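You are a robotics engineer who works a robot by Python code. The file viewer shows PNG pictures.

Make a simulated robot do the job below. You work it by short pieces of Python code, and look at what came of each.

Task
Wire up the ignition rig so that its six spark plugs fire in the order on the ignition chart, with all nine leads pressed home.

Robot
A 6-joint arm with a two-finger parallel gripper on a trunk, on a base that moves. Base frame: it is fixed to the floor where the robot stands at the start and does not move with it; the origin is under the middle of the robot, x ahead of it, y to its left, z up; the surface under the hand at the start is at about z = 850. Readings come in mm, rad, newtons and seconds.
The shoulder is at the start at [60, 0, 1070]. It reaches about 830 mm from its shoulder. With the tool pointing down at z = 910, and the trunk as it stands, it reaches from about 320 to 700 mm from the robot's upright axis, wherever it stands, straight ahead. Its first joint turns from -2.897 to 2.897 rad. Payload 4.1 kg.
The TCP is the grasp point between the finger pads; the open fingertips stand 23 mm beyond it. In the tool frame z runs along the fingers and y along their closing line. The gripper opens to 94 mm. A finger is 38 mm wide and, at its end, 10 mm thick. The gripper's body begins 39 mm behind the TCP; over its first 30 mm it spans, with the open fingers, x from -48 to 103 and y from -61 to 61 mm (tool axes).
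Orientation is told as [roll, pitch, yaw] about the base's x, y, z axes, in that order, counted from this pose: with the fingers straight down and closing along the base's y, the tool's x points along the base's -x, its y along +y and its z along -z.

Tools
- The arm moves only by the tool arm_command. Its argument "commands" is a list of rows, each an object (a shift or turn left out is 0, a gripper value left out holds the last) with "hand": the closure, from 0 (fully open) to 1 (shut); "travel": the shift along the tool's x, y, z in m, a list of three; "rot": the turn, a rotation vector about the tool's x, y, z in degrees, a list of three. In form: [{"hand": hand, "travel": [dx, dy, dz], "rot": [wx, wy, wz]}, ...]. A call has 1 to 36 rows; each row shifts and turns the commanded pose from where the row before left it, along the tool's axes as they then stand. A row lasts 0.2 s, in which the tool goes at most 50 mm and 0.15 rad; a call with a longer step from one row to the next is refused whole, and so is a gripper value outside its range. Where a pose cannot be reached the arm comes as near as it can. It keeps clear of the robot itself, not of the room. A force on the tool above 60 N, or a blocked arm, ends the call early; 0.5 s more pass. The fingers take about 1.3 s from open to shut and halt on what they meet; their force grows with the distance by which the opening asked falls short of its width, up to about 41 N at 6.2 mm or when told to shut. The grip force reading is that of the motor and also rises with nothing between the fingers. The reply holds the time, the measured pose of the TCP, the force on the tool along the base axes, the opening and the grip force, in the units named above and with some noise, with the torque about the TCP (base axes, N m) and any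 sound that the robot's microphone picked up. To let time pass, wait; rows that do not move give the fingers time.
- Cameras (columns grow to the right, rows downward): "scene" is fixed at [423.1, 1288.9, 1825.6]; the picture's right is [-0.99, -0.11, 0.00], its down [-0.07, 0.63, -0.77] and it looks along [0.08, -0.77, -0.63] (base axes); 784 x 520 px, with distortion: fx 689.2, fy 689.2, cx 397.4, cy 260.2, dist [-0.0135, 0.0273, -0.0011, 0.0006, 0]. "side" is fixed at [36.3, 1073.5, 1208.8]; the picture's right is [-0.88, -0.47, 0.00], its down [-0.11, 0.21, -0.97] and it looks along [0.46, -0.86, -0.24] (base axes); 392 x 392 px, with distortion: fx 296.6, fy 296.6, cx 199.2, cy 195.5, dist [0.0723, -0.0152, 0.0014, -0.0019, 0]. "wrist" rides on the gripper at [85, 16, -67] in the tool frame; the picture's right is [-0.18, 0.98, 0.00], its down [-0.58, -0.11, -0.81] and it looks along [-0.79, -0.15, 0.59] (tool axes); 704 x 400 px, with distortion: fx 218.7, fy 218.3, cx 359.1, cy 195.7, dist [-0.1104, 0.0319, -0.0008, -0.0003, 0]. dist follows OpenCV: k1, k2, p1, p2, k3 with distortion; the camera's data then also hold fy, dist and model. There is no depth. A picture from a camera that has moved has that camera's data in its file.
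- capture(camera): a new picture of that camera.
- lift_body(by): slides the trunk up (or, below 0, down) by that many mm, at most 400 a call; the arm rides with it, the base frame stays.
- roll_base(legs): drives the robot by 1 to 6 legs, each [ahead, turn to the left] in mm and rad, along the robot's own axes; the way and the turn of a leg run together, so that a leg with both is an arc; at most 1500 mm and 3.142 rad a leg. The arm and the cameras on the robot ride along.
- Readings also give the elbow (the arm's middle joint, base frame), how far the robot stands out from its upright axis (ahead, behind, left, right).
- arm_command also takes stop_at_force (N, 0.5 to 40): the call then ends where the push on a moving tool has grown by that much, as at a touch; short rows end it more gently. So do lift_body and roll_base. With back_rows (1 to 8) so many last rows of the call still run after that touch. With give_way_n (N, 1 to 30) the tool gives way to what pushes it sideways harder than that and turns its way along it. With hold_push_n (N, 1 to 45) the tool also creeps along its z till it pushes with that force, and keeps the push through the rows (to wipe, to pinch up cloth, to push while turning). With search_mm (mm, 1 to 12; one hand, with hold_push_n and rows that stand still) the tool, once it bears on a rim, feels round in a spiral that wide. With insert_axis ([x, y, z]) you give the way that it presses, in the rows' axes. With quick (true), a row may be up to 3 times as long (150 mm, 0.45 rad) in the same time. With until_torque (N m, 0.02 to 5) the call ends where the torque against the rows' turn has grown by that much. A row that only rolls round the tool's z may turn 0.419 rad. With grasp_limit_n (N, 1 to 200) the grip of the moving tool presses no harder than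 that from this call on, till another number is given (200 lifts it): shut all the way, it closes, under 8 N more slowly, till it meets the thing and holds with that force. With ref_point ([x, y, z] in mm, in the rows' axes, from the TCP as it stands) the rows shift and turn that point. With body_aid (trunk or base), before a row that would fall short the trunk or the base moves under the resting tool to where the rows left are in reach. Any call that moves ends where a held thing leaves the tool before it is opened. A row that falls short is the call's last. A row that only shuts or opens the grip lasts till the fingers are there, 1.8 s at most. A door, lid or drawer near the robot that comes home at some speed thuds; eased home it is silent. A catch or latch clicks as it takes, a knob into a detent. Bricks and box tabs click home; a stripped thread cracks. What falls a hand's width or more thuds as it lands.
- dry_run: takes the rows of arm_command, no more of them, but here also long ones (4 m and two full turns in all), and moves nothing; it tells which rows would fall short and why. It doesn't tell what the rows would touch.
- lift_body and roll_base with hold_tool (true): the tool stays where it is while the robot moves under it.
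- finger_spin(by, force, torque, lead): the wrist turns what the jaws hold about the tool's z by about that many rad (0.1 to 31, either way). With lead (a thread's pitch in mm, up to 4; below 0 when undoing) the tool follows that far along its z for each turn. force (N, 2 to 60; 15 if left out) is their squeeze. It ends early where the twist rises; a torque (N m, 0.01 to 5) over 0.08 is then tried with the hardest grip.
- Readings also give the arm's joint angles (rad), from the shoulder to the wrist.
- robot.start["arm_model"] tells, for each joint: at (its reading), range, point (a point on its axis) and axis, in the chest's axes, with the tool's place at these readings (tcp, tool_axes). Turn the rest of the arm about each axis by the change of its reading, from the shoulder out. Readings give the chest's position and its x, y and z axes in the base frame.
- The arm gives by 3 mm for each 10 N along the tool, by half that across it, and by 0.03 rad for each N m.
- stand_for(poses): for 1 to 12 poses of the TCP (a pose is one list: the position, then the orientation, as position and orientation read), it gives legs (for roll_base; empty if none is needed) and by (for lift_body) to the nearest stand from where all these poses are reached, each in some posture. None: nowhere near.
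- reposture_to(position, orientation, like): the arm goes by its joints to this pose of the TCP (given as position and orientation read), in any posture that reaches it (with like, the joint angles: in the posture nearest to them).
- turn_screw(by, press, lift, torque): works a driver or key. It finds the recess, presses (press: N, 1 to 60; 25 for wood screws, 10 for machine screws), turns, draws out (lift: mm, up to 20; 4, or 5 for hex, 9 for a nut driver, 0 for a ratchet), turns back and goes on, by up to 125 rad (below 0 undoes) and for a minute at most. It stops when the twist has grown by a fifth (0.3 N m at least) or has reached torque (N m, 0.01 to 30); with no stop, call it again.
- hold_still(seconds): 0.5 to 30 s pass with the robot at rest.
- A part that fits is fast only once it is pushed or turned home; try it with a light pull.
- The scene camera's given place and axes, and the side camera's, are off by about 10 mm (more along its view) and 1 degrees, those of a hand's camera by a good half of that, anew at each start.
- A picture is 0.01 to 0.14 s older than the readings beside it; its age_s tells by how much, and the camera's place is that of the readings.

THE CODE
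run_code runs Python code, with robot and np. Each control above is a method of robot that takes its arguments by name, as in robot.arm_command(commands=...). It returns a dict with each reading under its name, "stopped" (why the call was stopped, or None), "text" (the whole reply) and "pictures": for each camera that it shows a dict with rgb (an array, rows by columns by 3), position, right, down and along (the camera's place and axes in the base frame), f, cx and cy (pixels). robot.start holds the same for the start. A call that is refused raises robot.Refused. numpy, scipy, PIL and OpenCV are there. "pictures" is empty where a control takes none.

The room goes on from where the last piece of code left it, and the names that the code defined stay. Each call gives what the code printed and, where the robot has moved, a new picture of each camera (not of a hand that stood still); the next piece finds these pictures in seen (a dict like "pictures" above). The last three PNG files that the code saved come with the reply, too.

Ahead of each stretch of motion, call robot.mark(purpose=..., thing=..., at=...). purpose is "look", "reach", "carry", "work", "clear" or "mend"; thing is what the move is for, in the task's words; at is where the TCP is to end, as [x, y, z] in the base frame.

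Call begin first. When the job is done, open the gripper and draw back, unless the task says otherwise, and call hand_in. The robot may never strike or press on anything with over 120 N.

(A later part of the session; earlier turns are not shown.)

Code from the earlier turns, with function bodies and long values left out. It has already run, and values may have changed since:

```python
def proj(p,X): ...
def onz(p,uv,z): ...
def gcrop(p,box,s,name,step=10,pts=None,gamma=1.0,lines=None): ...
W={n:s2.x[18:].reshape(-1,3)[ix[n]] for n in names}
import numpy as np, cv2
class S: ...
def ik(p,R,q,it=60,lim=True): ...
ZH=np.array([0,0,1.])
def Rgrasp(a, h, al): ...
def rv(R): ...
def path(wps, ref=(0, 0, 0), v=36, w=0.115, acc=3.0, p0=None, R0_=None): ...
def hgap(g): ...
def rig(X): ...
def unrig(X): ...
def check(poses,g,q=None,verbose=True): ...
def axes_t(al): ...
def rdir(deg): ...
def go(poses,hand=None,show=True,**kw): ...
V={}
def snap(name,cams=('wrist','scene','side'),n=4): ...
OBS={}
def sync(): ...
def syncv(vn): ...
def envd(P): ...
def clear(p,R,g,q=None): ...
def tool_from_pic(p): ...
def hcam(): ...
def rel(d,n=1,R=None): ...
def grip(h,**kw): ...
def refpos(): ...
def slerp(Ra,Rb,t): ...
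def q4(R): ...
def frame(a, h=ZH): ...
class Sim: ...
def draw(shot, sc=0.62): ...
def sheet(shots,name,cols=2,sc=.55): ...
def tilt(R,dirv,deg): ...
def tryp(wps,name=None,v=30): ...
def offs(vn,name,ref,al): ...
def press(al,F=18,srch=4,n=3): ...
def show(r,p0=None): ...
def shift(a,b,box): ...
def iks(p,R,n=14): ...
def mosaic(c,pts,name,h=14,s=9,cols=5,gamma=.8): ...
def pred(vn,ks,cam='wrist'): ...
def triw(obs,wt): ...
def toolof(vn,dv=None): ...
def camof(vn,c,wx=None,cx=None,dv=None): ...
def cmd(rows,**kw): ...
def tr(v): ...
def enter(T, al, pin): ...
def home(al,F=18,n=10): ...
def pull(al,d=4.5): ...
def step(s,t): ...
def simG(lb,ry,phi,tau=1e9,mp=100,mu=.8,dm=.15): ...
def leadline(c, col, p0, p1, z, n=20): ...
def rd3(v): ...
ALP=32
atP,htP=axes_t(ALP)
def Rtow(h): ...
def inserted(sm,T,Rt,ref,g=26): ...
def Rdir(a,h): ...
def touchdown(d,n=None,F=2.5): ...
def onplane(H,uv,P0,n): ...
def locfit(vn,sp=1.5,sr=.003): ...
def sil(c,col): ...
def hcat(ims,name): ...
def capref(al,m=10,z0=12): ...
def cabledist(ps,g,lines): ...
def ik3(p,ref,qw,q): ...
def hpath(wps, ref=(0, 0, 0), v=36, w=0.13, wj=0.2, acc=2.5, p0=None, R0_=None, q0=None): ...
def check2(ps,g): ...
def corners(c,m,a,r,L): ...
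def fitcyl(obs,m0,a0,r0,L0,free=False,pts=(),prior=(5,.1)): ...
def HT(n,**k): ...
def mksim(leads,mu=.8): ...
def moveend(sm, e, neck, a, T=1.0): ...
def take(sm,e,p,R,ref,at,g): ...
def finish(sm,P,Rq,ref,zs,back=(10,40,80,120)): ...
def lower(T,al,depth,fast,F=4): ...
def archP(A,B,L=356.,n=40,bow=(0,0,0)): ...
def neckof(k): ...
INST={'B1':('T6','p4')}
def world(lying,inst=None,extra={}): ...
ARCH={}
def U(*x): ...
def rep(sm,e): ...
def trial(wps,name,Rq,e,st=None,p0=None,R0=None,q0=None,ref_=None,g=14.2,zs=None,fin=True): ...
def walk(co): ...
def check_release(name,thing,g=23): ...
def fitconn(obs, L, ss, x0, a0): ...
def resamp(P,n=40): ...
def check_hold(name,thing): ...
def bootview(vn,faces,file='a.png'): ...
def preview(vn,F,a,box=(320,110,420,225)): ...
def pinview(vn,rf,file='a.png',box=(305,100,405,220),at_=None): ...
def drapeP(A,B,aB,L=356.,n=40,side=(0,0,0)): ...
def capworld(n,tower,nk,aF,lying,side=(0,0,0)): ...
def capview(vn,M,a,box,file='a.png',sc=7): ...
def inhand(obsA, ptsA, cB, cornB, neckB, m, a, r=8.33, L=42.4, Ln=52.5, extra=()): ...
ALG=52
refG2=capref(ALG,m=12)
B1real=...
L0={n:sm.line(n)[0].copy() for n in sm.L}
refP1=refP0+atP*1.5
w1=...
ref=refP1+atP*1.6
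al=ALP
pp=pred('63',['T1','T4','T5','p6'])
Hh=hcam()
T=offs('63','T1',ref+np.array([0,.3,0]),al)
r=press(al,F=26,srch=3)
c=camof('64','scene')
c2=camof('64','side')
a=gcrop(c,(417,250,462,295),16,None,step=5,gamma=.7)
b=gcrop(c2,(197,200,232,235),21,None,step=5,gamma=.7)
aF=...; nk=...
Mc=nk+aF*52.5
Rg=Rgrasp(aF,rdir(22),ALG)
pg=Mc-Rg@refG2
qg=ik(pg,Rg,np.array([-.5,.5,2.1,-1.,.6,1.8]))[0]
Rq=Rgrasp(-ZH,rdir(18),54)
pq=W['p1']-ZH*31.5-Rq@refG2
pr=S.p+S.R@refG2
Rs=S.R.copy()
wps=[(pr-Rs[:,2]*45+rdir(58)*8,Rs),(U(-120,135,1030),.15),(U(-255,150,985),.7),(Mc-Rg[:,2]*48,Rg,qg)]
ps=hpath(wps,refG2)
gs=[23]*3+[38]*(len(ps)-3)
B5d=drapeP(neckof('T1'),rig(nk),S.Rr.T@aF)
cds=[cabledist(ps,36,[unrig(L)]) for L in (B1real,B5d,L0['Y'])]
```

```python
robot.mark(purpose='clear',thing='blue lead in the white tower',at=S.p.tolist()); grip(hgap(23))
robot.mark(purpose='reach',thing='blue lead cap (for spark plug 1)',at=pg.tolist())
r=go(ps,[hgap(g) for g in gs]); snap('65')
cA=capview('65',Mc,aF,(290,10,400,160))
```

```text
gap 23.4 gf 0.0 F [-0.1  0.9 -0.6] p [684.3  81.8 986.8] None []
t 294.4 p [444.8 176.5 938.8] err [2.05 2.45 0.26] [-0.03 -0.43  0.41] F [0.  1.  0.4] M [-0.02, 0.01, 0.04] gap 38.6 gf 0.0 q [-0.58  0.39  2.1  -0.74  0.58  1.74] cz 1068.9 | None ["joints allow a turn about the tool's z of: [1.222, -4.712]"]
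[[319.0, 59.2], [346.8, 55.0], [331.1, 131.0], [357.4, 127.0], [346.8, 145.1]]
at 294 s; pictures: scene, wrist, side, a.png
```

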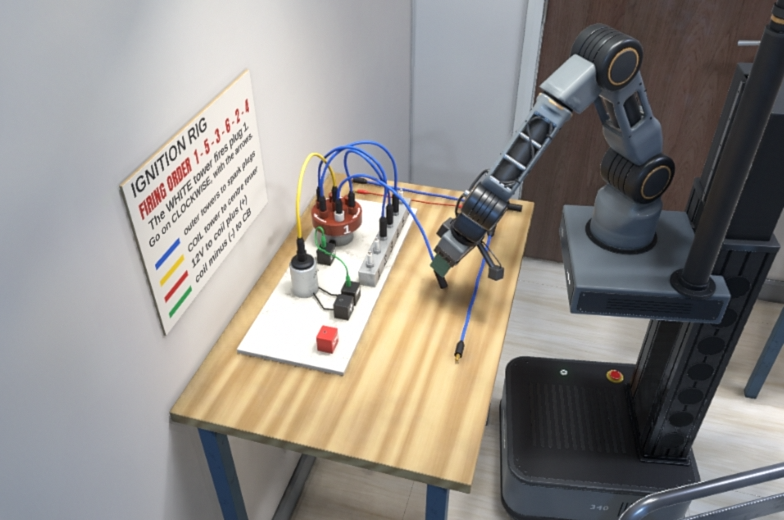

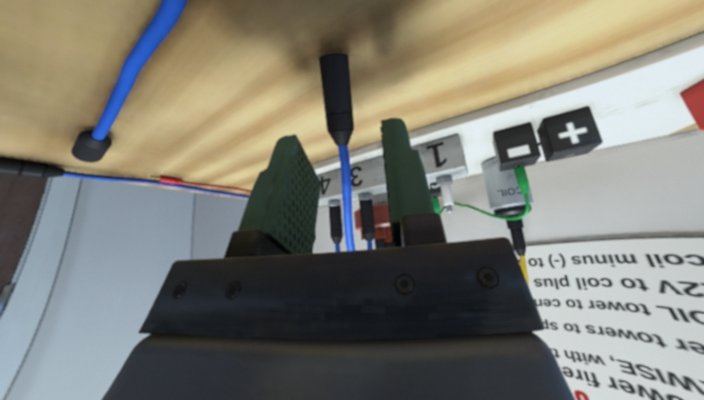

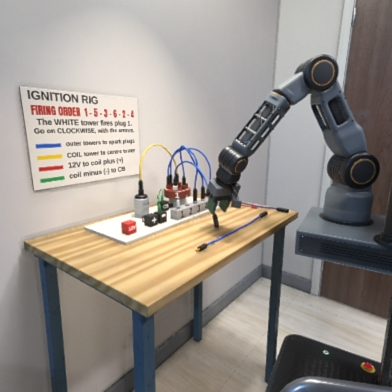

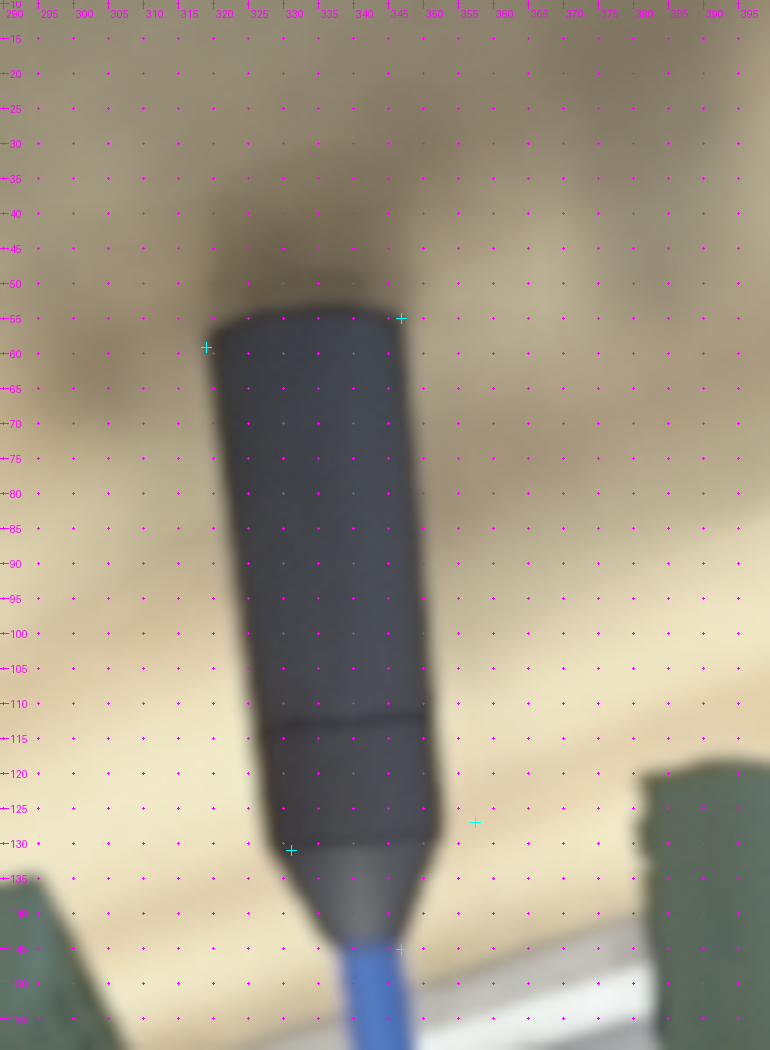

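```python
cs,cd_=camof('64','scene'),camof('64','side')
ptsF=[(cA,52.5,np.array((342.3,144.3)),.6),(cs,52.5,np.array((434.9,265.5)),.6),(cd_,52.5,np.array((213.2,212.6)),.6),(cs,0,np.array((443.6,286.3)),.7),(cd_,0,np.array((216.2,226.6)),.6)]
obsF=[(cA,[(319,57.5),(347,55),(327.3,129.5),(353,127.3)])]
m,a2,_,_=fitcyl(obsF,Mc,aF,8.33,42.4,pts=ptsF,prior=(5,.2)); print(rig(m),S.Rr.T@a2)
Rg=Rgrasp(a2,rdir(24),ALG); print(np.degrees(rv(S.R.T@Rg)),S.R.T@(m-Rg@refG2-S.p))
sync(); ps=path([(m-Rg[:,2]*26,Rg),(m,Rg)],refG2,v=16); check(ps,30); cl=clear(*ps[-1],30); assert min(x[0] for x in cl)>3
robot.mark(purpose='reach',thing='blue lead cap (for spark plug 1)',at=(m-Rg@refG2).tolist())
r=go(ps,hgap(30)); snap('66',('wrist',))
cB=capview('66',m,a2,(290,70,400,235),sc=6.5)
```

```text
fit rms 0.40
[-274.28   98.62  853.19] [-0.46  0.27 -0.85]
[-2.3   3.98  3.55] [-0.76 -6.44 50.51]
rows 7 ikerr 0.0 max dq 0.05 qmin [-0.57  0.39  2.09 -0.74  0.42  1.69] qmax [-0.49  0.5   2.11 -0.66  0.57  1.75] end [-0.49  0.5   2.09 -0.74  0.42  1.75] {'finger': (12.8, 'table', 6), 'body': (66.6, 'table', 6), 'cam': (64.2, 'table', 6), 'arm': (153.3, 'table', 6)}
t 296.0 p [458.6 157.6 892.3] err [-1.51 -2.53 -0.77] [ 0.02 -0.01 -0.11] F [-0.5 -0.2  0.3] M [0.0, 0.0, 0.01] gap 30.4 gf 0.0 q [-0.49  0.49  2.1  -0.74  0.42  1.76] cz 1068.9 | None ["joints allow a turn about the tool's z of: [1.222, -4.712]"]
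[[321.0, 102.2], [357.8, 96.6], [337.1, 193.2], [370.8, 187.8], [357.0, 209.4]]
at 296 s; pictures: scene, wrist, side, a.png
```

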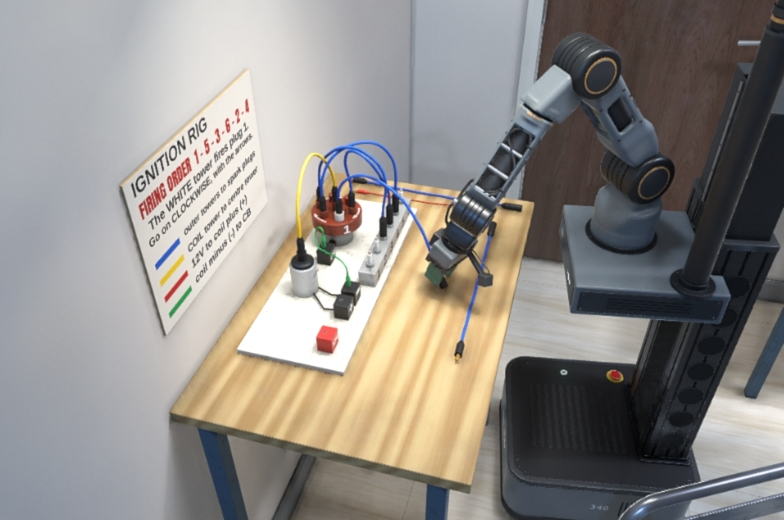

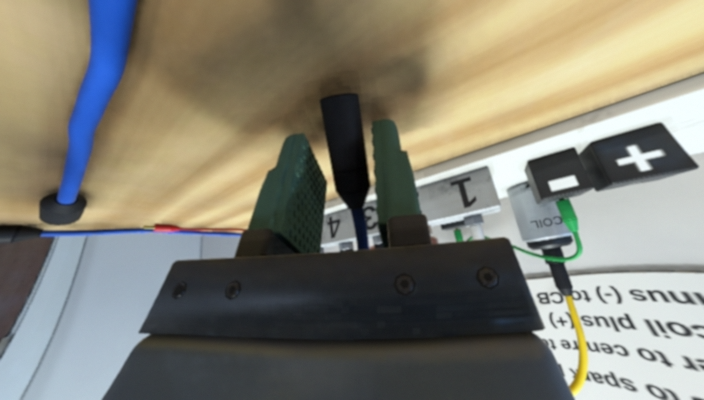

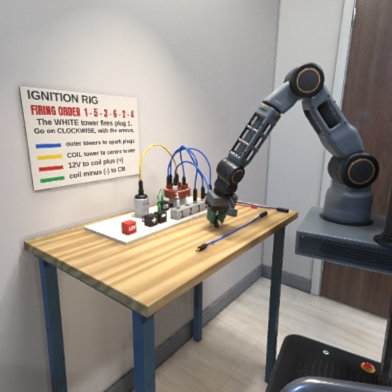

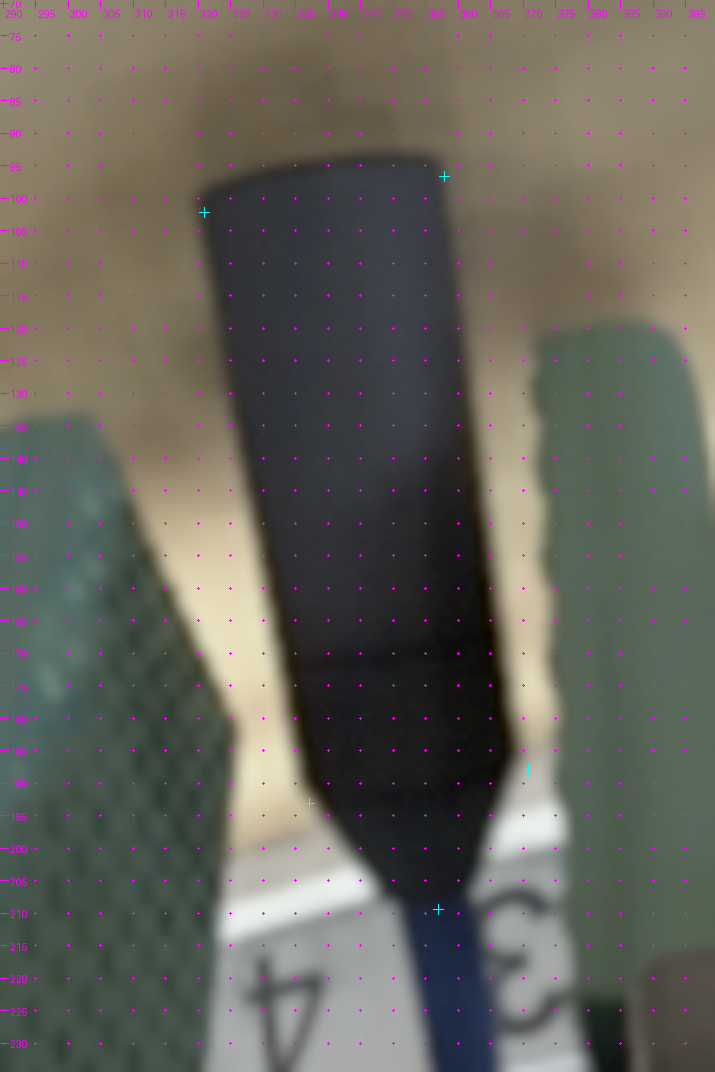

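```python
mt,att,al=inhand(obsF,ptsF,cB,[(319.7,99.3),(357.3,94),(336,189.5),(369.3,184.5)],(356.5,207.5),m,a2)
dy=(mt-att*25)[1]; sync(); cmd([dict(tr([0,dy*.8,0]),hand=hgap(26)),{'hand':1.0}]); assert 15.5<S.gap<17; ref=mt*[1,0,1]; at,ht=axes_t(al); snap('67',('wrist',))
Hh=hcam(); gcrop(V['67']['wrist'],(290,70,400,235),4,'b.png',step=5,pts=list(corners(Hh,ref,at,8.33,42.4))+[proj(Hh,ref-at*52.5)],gamma=.6)
Rq=Rgrasp(-ZH,rdir(18),al); sync()
w5=[(m+rd3([.25,0,1])*50,.12),(U(-200,115,970),.5),(U(-130,124,975),.92),(W['p1']+ZH*10,Rq,np.array([-.53,.62,1.7,-1.3,.75,2.0]))]
ps=hpath(w5,ref); assert check2(ps,16.5); print([rig(p+R@ref).round().tolist() for p,R in ps])
robot.mark(purpose='carry',thing='blue lead cap to spark plug 1',at=(W['p1']-Rq@ref).tolist())
r=go(ps); snap('68')
pp=pred('68',['p1','p2','p6','p1c','p2c']); print({k:v.round(1).tolist() for k,v in pp.items()})
Hh=hcam(); gcrop(V['68']['wrist'],(120,10,400,170),5,'a.png',pts=list(pp.values())+[proj(Hh,ref)],gamma=.9)
```

```text
rms 0.64 play [ 0.63 -0.15  1.18] in hand [27.63  2.74 32.88] [0.8 0.  0.6] 53.037031768917224
t 296.8 moved [1.03 2.3  2.1 ] F [ 1.13 -0.11 -0.2 ] M [ 0.01 -0.02  0.01] gap 16.5 []
rows 10 err 0.0 limit margin 0.45 j6 0.43 0.76 end [-0.52  0.62  1.72 -1.37  0.76  2.05] {'finger': (20.6, 'table', 0), 'body': (73.6, 'table', 0), 'cam': (70.9, 'table', 0), 'arm': (160.1, 'table', 0)}
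[[-275.0, 98.0, 860.0], [-271.0, 98.0, 878.0], [-259.0, 99.0, 908.0], [-243.0, 104.0, 935.0], [-221.0, 110.0, 959.0], [-191.0, 116.0, 971.0], [-157.0, 121.0, 974.0], [-125.0, 124.0, 972.0], [-118.0, 125.0, 955.0], [-117.0, 125.0, 949.0]]
t 299.2 p [600.9 173.8 990.8] err [-0.13 -0.14  0.35] [-0.22  0.09 -0.15] F [ 0.2  0.9 -0.6] M [0.0, -0.03, -0.04] gap 16.5 gf 41.8 q [-0.52  0.62  1.72 -1.37  0.76  2.05] cz 1068.9 | None ["joints allow a turn about the tool's z of: [0.873, -5.061]"]
{'p1': [329.5, 73.4], 'p2': [253.5, 98.7], 'p6': [124.2, 144.3], 'p1c': [326.3, 53.4], 'p2c': [249.7, 82.3]}
at 299 s; pictures: scene, wrist, side, b.png, a.png
```

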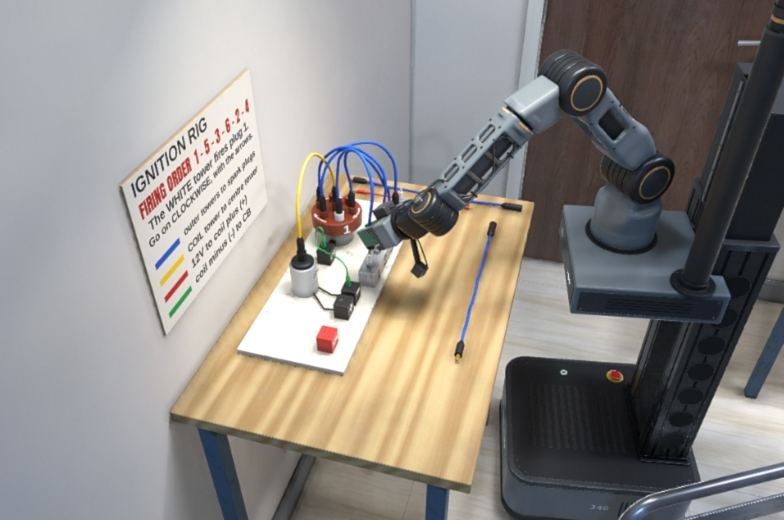

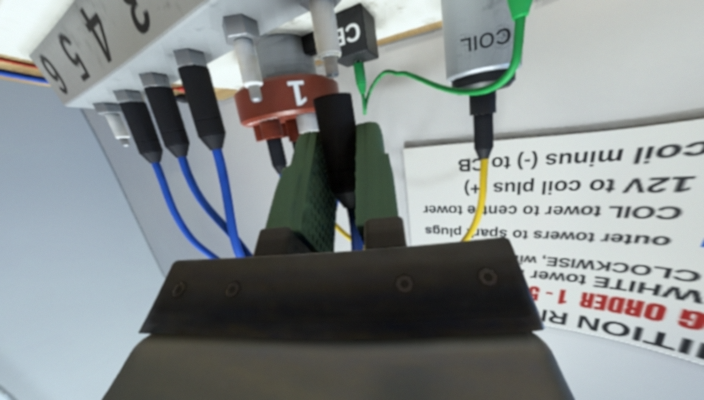

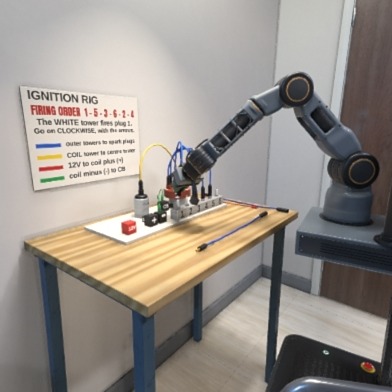

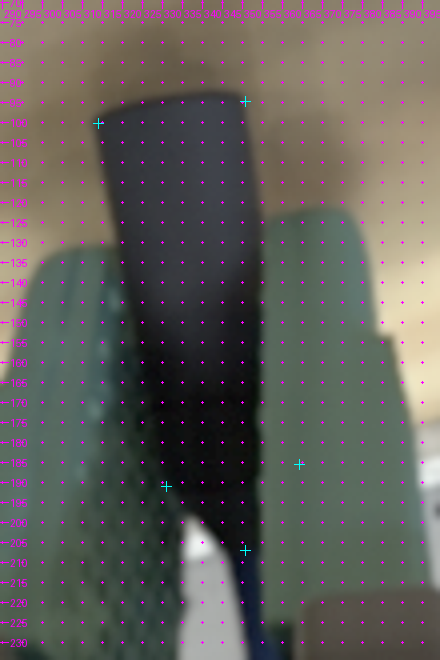

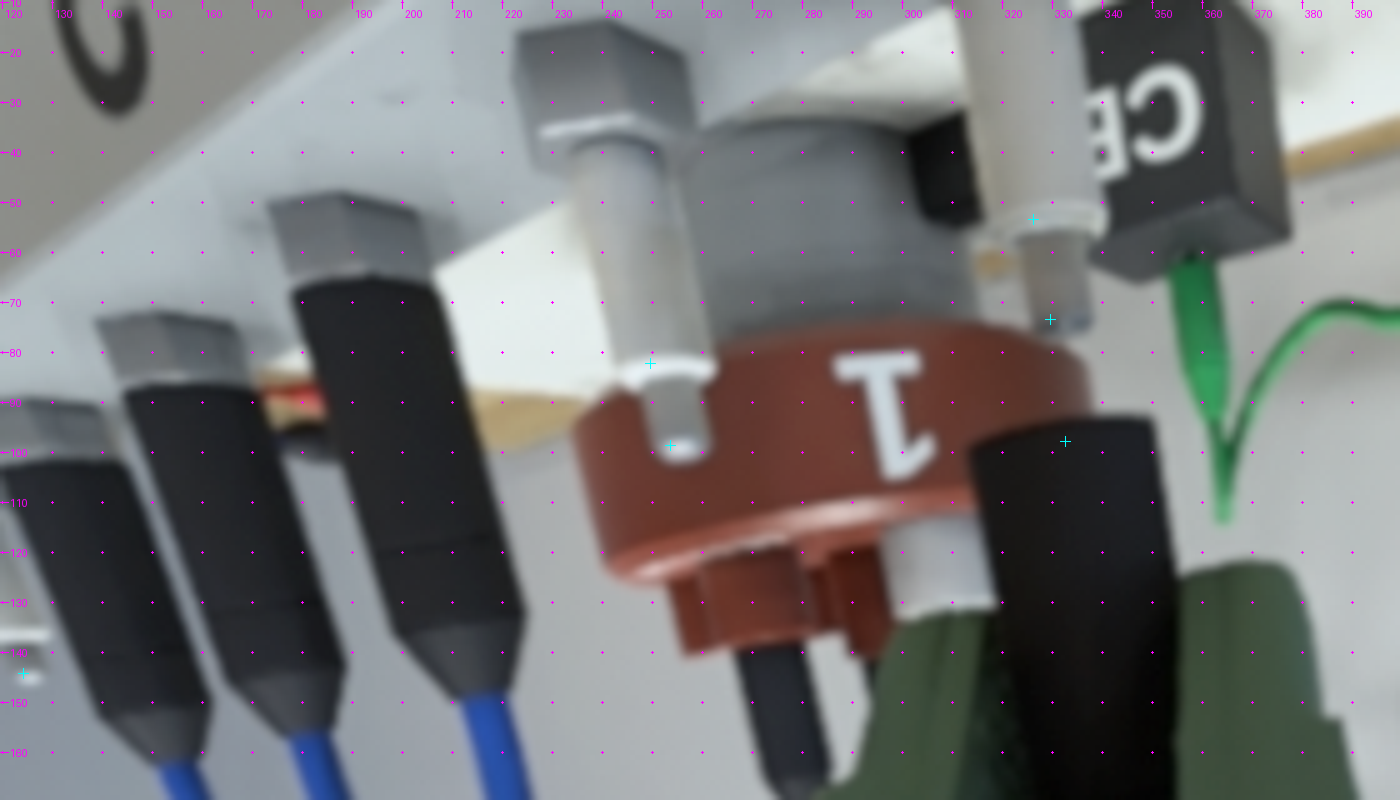

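```python
OBS[('68','wrist')]={'p1':(331.7,74),'p2':(255.8,99.3),'p6':(125.5,145),'p1c':(329,54),'p2c':(253,83.7)}
locfit('68'); ref=ref+at*.6; T=offs('68','p1',ref,al)
robot.mark(purpose='work',thing='blue lead cap onto spark plug 1',at=(S.p+S.R@T-ZH*31.5).tolist())
sync(); lower(T,al,9,-2); r=press(al,F=26,srch=3)
if 'snap' in r['text']: check_hold('p1','blue lead cap on spark plug 1')
print(rig(S.p+S.R@ref)); snap('69')
c=camof('69','scene'); c2=camof('69','side')
a=gcrop(c,(285,125,435,260),6,None,step=10); b=gcrop(c2,(130,130,230,220),9,None,step=10); hcat([a,b],'b.png')
```

```text
dv [-1.07 -0.63 -0.36  0.1   0.01  0.05] res [0.4, 0.2, 0.1, -0.0, 0.3, -0.1, -0.0, 0.4, -0.9, -0.7]
p1 along 9.38  toward hand -0.74  y 1.40 | tool(fit)-reading [-1.07 -0.63 -0.36]
t 300.7 moved [  2.27   0.99 -17.9 ] F [-0.53 -0.49  0.1 ] M [-0.05 -0.01  0.  ] gap 16.5 []
depth 8.5
moved [ -0.46  -0.28 -23.2 ] F [-2.93 -1.3   3.  ] M [0.04, 0.09, 0.02] gap 16.5 t 305.4
mean force: [-0.68, -1.57, 8.59]
joints allow a turn about the tool's z of: [0.698, -5.061]
the tool went since the first touch: [-0.7, -0.6, -21.3]
heard: snap
stopped in row 3: it sank and bears again, or is held from two sides; the commanded pose is now the measured one
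t 306.3 moved [0.2  0.03 0.1 ] F [-3.52 -0.79 -7.  ] M [ 0.06  0.16 -0.06] gap 16.5 ['mean force: [-2.82, -0.32, -6.71]']
pull 6.9 N, moved 0.1
[-114.34  124.25  907.62]
at 306 s; pictures: scene, wrist, side, b.png
```

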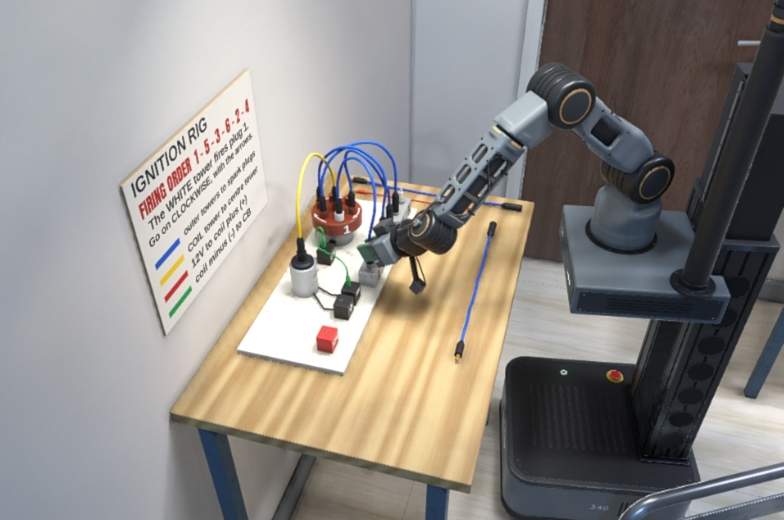

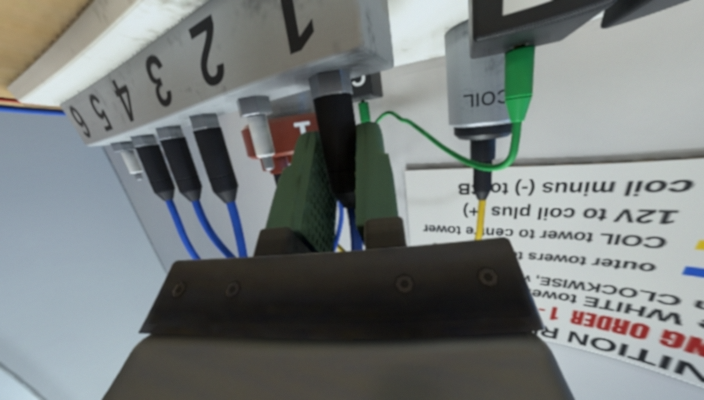

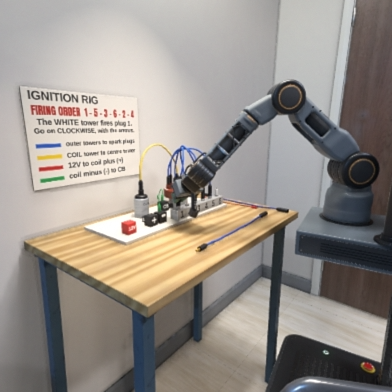

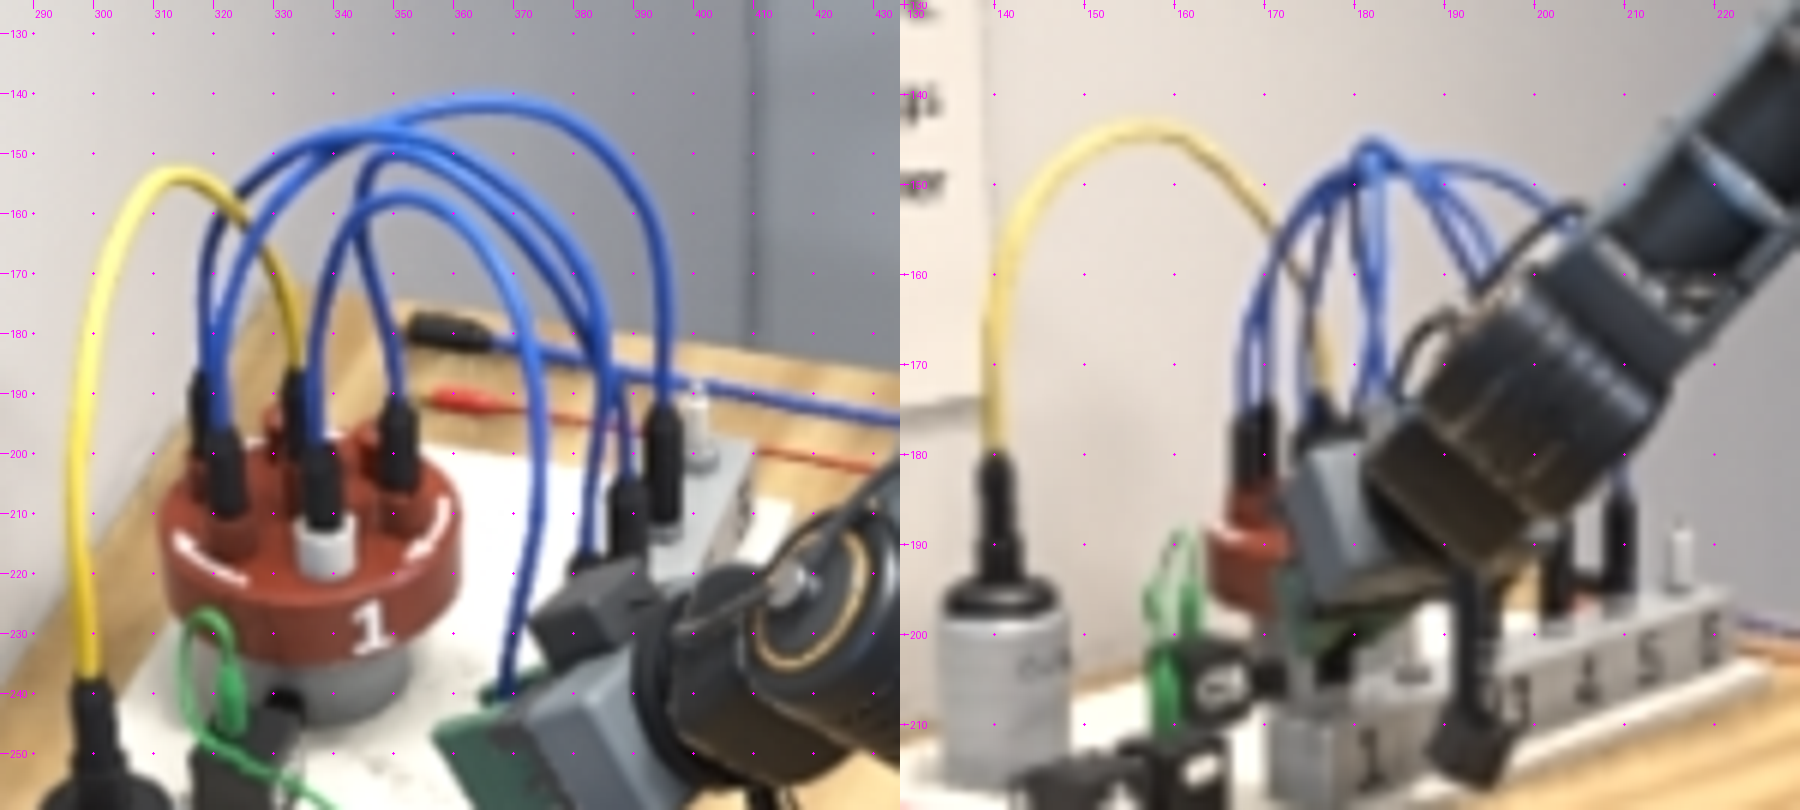

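```python
INST['B5']=('T1','p1'); ARCH['B1']=B1real
ARCH['B3']=resamp([[38,0,995],[38,-2,1040],[22,-4,1085],[-15,0,1112],[-55,6,1108],[-95,14,1070],[-115,22,1010],[-117,25,960]])
sm=world(['B6','B4']); L0={n:sm.line(n)[0].copy() for n in sm.L}
c=camof('51','scene'); print(rig(onz(c,np.array([352.6,179]),858.3)),rig(onz(c,np.array([366.4,181]),858.3)))
c=camof('69','scene'); c2=camof('69','side'); Ls=[L0[n] for n in INST]
a=gcrop(c,(285,125,435,260),5,None,step=0,lines=[proj(c,unrig(L)) for L in Ls]); b=gcrop(c2,(130,130,230,220),7.5,None,step=0,lines=[proj(c2,unrig(L)) for L in Ls]); hcat([a,b],'b.png')
Fb=U(47.5,-251.5,858.3); ab=rd3([1,0,0]); Rpk=Rgrasp(ab,ZH,ALP); ppk=Fb-Rpk@refP1; qpk=ik(ppk,Rpk,np.array([0.4,0.98,1.5,-0.58,-0.39,-2.73]))[0]; print(qpk,clear(ppk,Rpk,26,qpk))
take(sm,'B6A',ppk,Rpk,refP1,atP,14.2); st0=sm.save()
Rq=Rtow(-82); qq=ik(W['T5']+ZH*24-Rq@refP1,Rq,np.array([.19,.9,1.07,-2.53,-1.16,1.47]))[0]
w6=[(U(40,-251,915),Rgrasp(rd3([1,0,-.1]),rd3([0,-.12,1]),ALP),qpk),
    (U(-5,-235,1020),Rdir([.8,0,-.6],[.4,-.75,.55]),np.array([.45,.7,1.4,-1.7,-.8,-.6])),
    (U(-40,-160,1085),tilt(Rtow(-95),rdir(-8),26),np.array([.35,.7,1.2,-2.3,-1.1,.9])),
    (U(-32,-75,1040),tilt(Rq,rdir(-15),15),qq),
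    (W['T5']+ZH*24,Rq,qq)]
ps,sh=trial(w6,'T5',Rq,'B6B',st0,ppk,Rpk,qpk,ref_=refP1); sheet(sh,'a.png'); print(S.Qplan[::3].round(2))
print(*[cabledist(ps,14,[unrig(L0[n])])[-10:] for n in ('B2','B3','B1')],sep='\n')
```

```text
[  47.85 -251.88  858.3 ] [  10.04 -252.39  858.3 ]
[ 0.4   0.97  1.51 -0.55 -0.39 -2.76] [(0.3, 'finger', 'table'), (11.7, 'body', 'table'), (107.0, 'cam', 'table'), (59.0, 'arm', 'rail')]
rows 28 err 0.0 limit margin 0.29 j6 -1.23 -0.28 end [ 0.19  0.89  1.01 -2.55 -1.23  1.49] {'finger': (3.4, 'table', 0), 'body': (15.5, 'table', 0), 'cam': (92.5, 'p6', 27), 'arm': (62.5, 'p6', 0)}
B6B neck [-239. -106.  901.] dir [-0.35 -0.25 -0.91] moved {'B4': 0, 'B1': 9, 'Y': 4, 'B2': 10, 'B3': 19, 'B5': 0}
B6B neck [-242. -113.  902.] dir [-0.37 -0.14 -0.92] moved {'B4': 0, 'B1': 11, 'Y': 4, 'B2': 13, 'B3': 21, 'B5': 0}
[[ 0.4   0.96  1.51 -0.59 -0.38 -2.72]
 [ 0.42  0.86  1.51 -1.06 -0.29 -2.2 ]
 [ 0.45  0.78  1.52 -1.53 -0.33 -1.61]
 [ 0.49  0.74  1.44 -2.   -0.54 -1.01]
 [ 0.51  0.74  1.29 -2.36 -0.81 -0.42]
 [ 0.51  0.72  1.21 -2.44 -0.99  0.05]
 [ 0.5   0.67  1.2  -2.41 -1.13  0.45]
 [ 0.44  0.62  1.23 -2.38 -1.22  0.86]
 [ 0.28  0.68  1.28 -2.38 -1.08  1.23]
 [ 0.19  0.89  1.01 -2.55 -1.23  1.49]]
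[149, 137, 121, 102, 71, 47, 37, 15, 19, 20]
[167, 154, 139, 120, 90, 66, 50, 27, 22, 20]
[190, 177, 162, 142, 112, 82, 55, 31, 22, 19]
at 306 s; pictures: b.png, a.png
```

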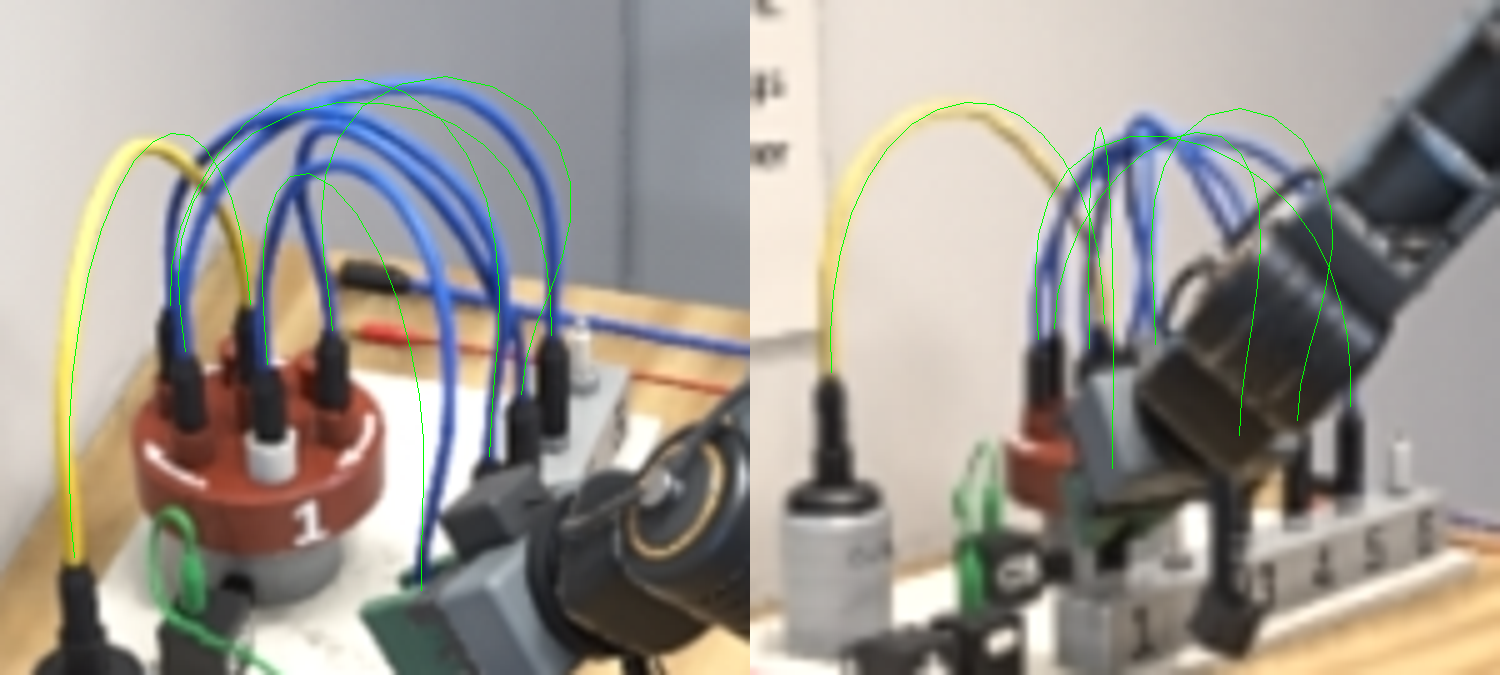

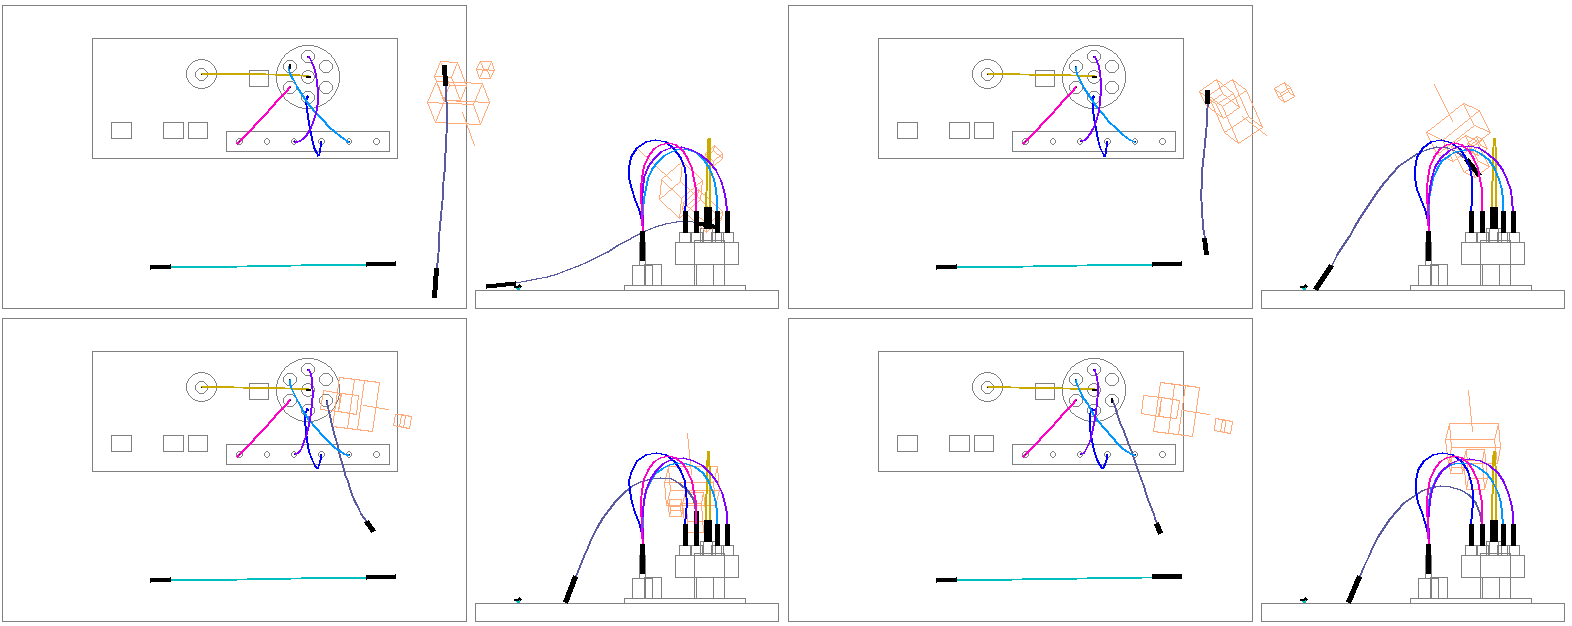

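```python
def trace(ps,st,e,Lc=52.5):
    sm.load(st); o=[]
    for p in ps:
        sm.run([p]); nk_,a_=sm.end(e); o.append((nk_+a_*Lc).round().astype(int).tolist())
    return o
w6=[(U(44,-251,915),Rgrasp(rd3([1,0,-.1]),rd3([0,-.12,1]),ALP),qpk),
    (U(15,-248,1030),Rdir([.78,0,-.62],[.4,-.75,.55]),np.array([.45,.7,1.4,-1.7,-.8,-.6])),
    (U(-45,-205,1112),tilt(Rtow(-98),rdir(-3),24),np.array([.35,.7,1.2,-2.3,-1.1,.9])),
    (U(-36,-85,1065),tilt(Rq,rdir(-12),16),qq),
    (W['T5']+ZH*24,Rq,qq)]
ps,sh=trial(w6,'T5',Rq,'B6B',st0,ppk,Rpk,qpk,ref_=refP1); sheet(sh,'a.png'); print(S.Qplan[::3].round(2))
print(trace(ps,st0,'B6B')); print(rig(W['Rn']),rig(W['Rf']))
```

```text
rows 30 err 0.0 limit margin 0.29 j6 -1.39 -0.28 end [ 0.19  0.89  1.01 -2.55 -1.23  1.49] {'finger': (3.2, 'table', 0), 'body': (15.3, 'table', 0), 'cam': (73.9, 'wall', 13), 'arm': (62.3, 'p6', 0)}
B6B neck [-240.  -21.  912.] dir [-0.35  0.07 -0.93] moved {'B4': 0, 'B1': 12, 'Y': 3, 'B2': 9, 'B3': 21, 'B5': 0}
B6B neck [-240.  -59.  903.] dir [-0.3   0.16 -0.94] moved {'B4': 0, 'B1': 10, 'Y': 4, 'B2': 13, 'B3': 19, 'B5': 0}
[[ 0.4   0.96  1.51 -0.58 -0.38 -2.72]
 [ 0.42  0.88  1.5  -1.06 -0.28 -2.21]
 [ 0.44  0.8   1.49 -1.52 -0.32 -1.63]
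 [ 0.49  0.78  1.39 -1.98 -0.53 -1.04]
 [ 0.51  0.81  1.18 -2.36 -0.83 -0.46]
 [ 0.52  0.83  1.01 -2.51 -1.07  0.05]
 [ 0.53  0.77  0.98 -2.5  -1.25  0.45]
 [ 0.52  0.67  1.03 -2.48 -1.39  0.84]
 [ 0.36  0.59  1.29 -2.4  -1.14  1.1 ]
 [ 0.22  0.79  1.13 -2.49 -1.17  1.4 ]]
[[-398, -229, 861], [-398, -229, 862], [-397, -227, 862], [-396, -227, 861], [-395, -228, 859], [-394, -229, 859], [-393, -230, 859], [-391, -231, 859], [-390, -232, 859], [-389, -233, 859], [-386, -235, 858], [-382, -239, 858], [-376, -243, 857], [-367, -248, 857], [-357, -250, 856], [-346, -244, 856], [-333, -238, 855], [-318, -230, 855], [-297, -220, 854], [-269, -207, 854], [-238, -188, 858], [-234, -167, 871], [-258, -141, 884], [-268, -104, 883], [-250, -64, 865], [-236, -43, 853], [-236, -42, 853], [-236, -41, 854], [-251, -14, 858], [-259, -17, 863]]
[-258.53 -209.13  856.99] [   9.5  -207.02  856.45]
at 306 s; pictures: a.png
```

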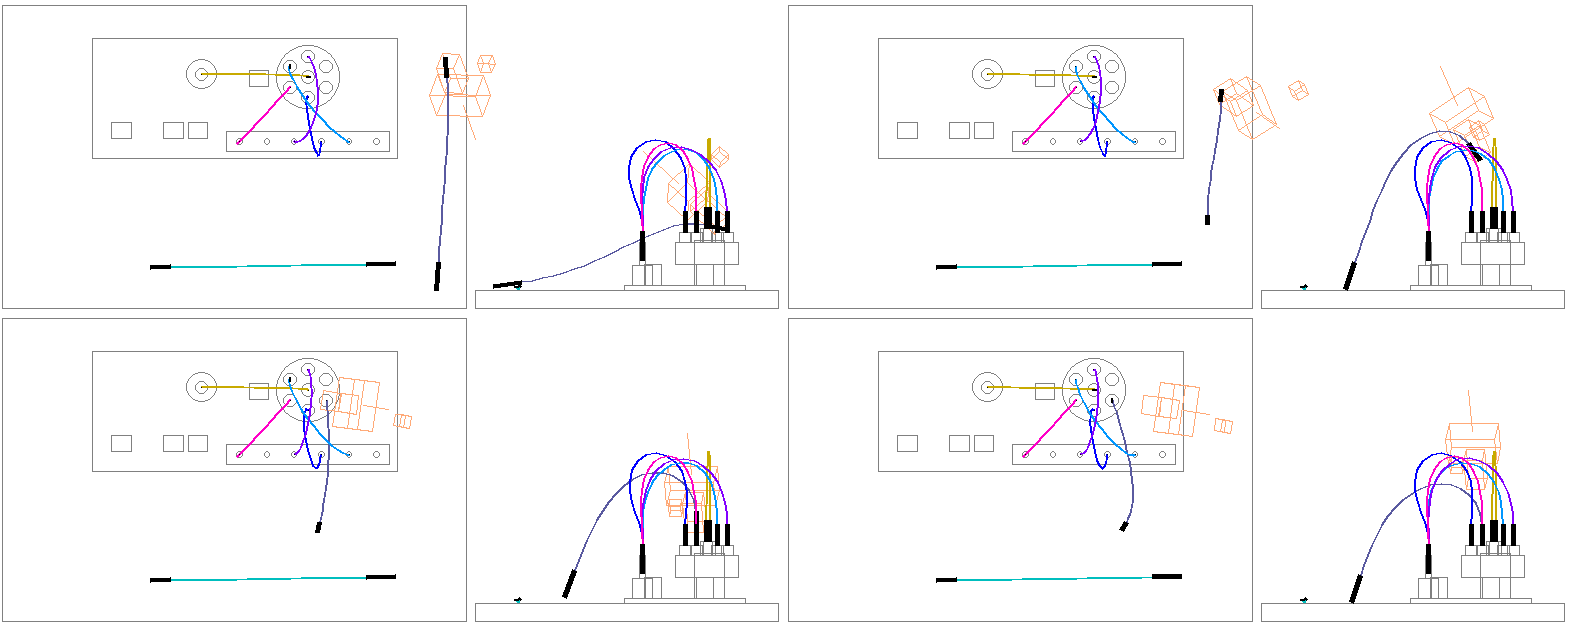

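```python
w6=[(U(44,-252,915),Rgrasp(rd3([1,0,-.1]),rd3([0,-.12,1]),ALP),qpk),
    (U(10,-262,1025),Rdir([.72,.06,-.69],[.4,-.75,.5]),np.array([.45,.7,1.4,-1.7,-.8,-.6])),
    (U(-55,-255,1112),tilt(Rtow(-88),rdir(-15),20),np.array([.5,.7,1.1,-2.3,-1.2,.9])),
    (U(-50,-135,1108),tilt(Rq,rdir(-22),21),qq),
    (U(-26,-55,1030),tilt(Rq,rdir(-25),12),qq),
    (W['T5']+ZH*24,Rq,qq)]
ps,sh=trial(w6,'T5',Rq,'B6B',st0,ppk,Rpk,qpk,ref_=refP1); sheet(sh,'a.png'); print(S.Qplan[::3].round(2))
print(trace(ps,st0,'B6B'))
```

```text
rows 33 err 0.0 limit margin 0.29 j6 -1.47 -0.28 end [ 0.19  0.89  1.01 -2.55 -1.23  1.49] {'finger': (3.3, 'table', 0), 'body': (15.5, 'table', 0), 'cam': (63.9, 'wall', 13), 'arm': (62.3, 'p6', 0)}
B6B neck [-237.  -61.  903.] dir [-0.31 -0.03 -0.95] moved {'B4': 0, 'B1': 11, 'Y': 4, 'B2': 10, 'B3': 20, 'B5': 0}
B6B neck [-242.  -72.  903.] dir [-0.33  0.12 -0.94] moved {'B4': 0, 'B1': 12, 'Y': 4, 'B2': 14, 'B3': 22, 'B5': 0}
[[ 0.4   0.96  1.51 -0.59 -0.37 -2.72]
 [ 0.42  0.87  1.5  -1.06 -0.28 -2.2 ]
 [ 0.45  0.81  1.48 -1.53 -0.33 -1.61]
 [ 0.52  0.82  1.34 -1.99 -0.62 -1.02]
 [ 0.55  0.89  1.04 -2.36 -0.99 -0.43]
 [ 0.55  0.94  0.82 -2.52 -1.25  0.09]
 [ 0.58  0.88  0.83 -2.5  -1.36  0.47]
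 [ 0.61  0.77  0.92 -2.45 -1.45  0.82]
 [ 0.55  0.62  1.18 -2.33 -1.35  1.02]
 [ 0.36  0.58  1.31 -2.32 -1.16  1.12]
 [ 0.22  0.81  1.12 -2.47 -1.16  1.37]]
[[-398, -229, 861], [-397, -229, 862], [-397, -227, 862], [-396, -227, 861], [-395, -228, 859], [-394, -229, 859], [-393, -230, 859], [-392, -230, 859], [-391, -231, 859], [-389, -233, 859], [-387, -236, 858], [-382, -239, 858], [-376, -244, 857], [-367, -250, 856], [-358, -256, 856], [-347, -261, 855], [-336, -259, 855], [-323, -253, 855], [-306, -245, 854], [-285, -236, 854], [-258, -226, 854], [-232, -215, 860], [-238, -205, 878], [-268, -194, 895], [-278, -176, 898], [-262, -150, 887], [-245, -120, 878], [-248, -90, 867], [-250, -68, 853], [-250, -68, 853], [-250, -67, 853], [-252, -63, 853], [-253, -63, 853]]
at 306 s; pictures: a.png
```

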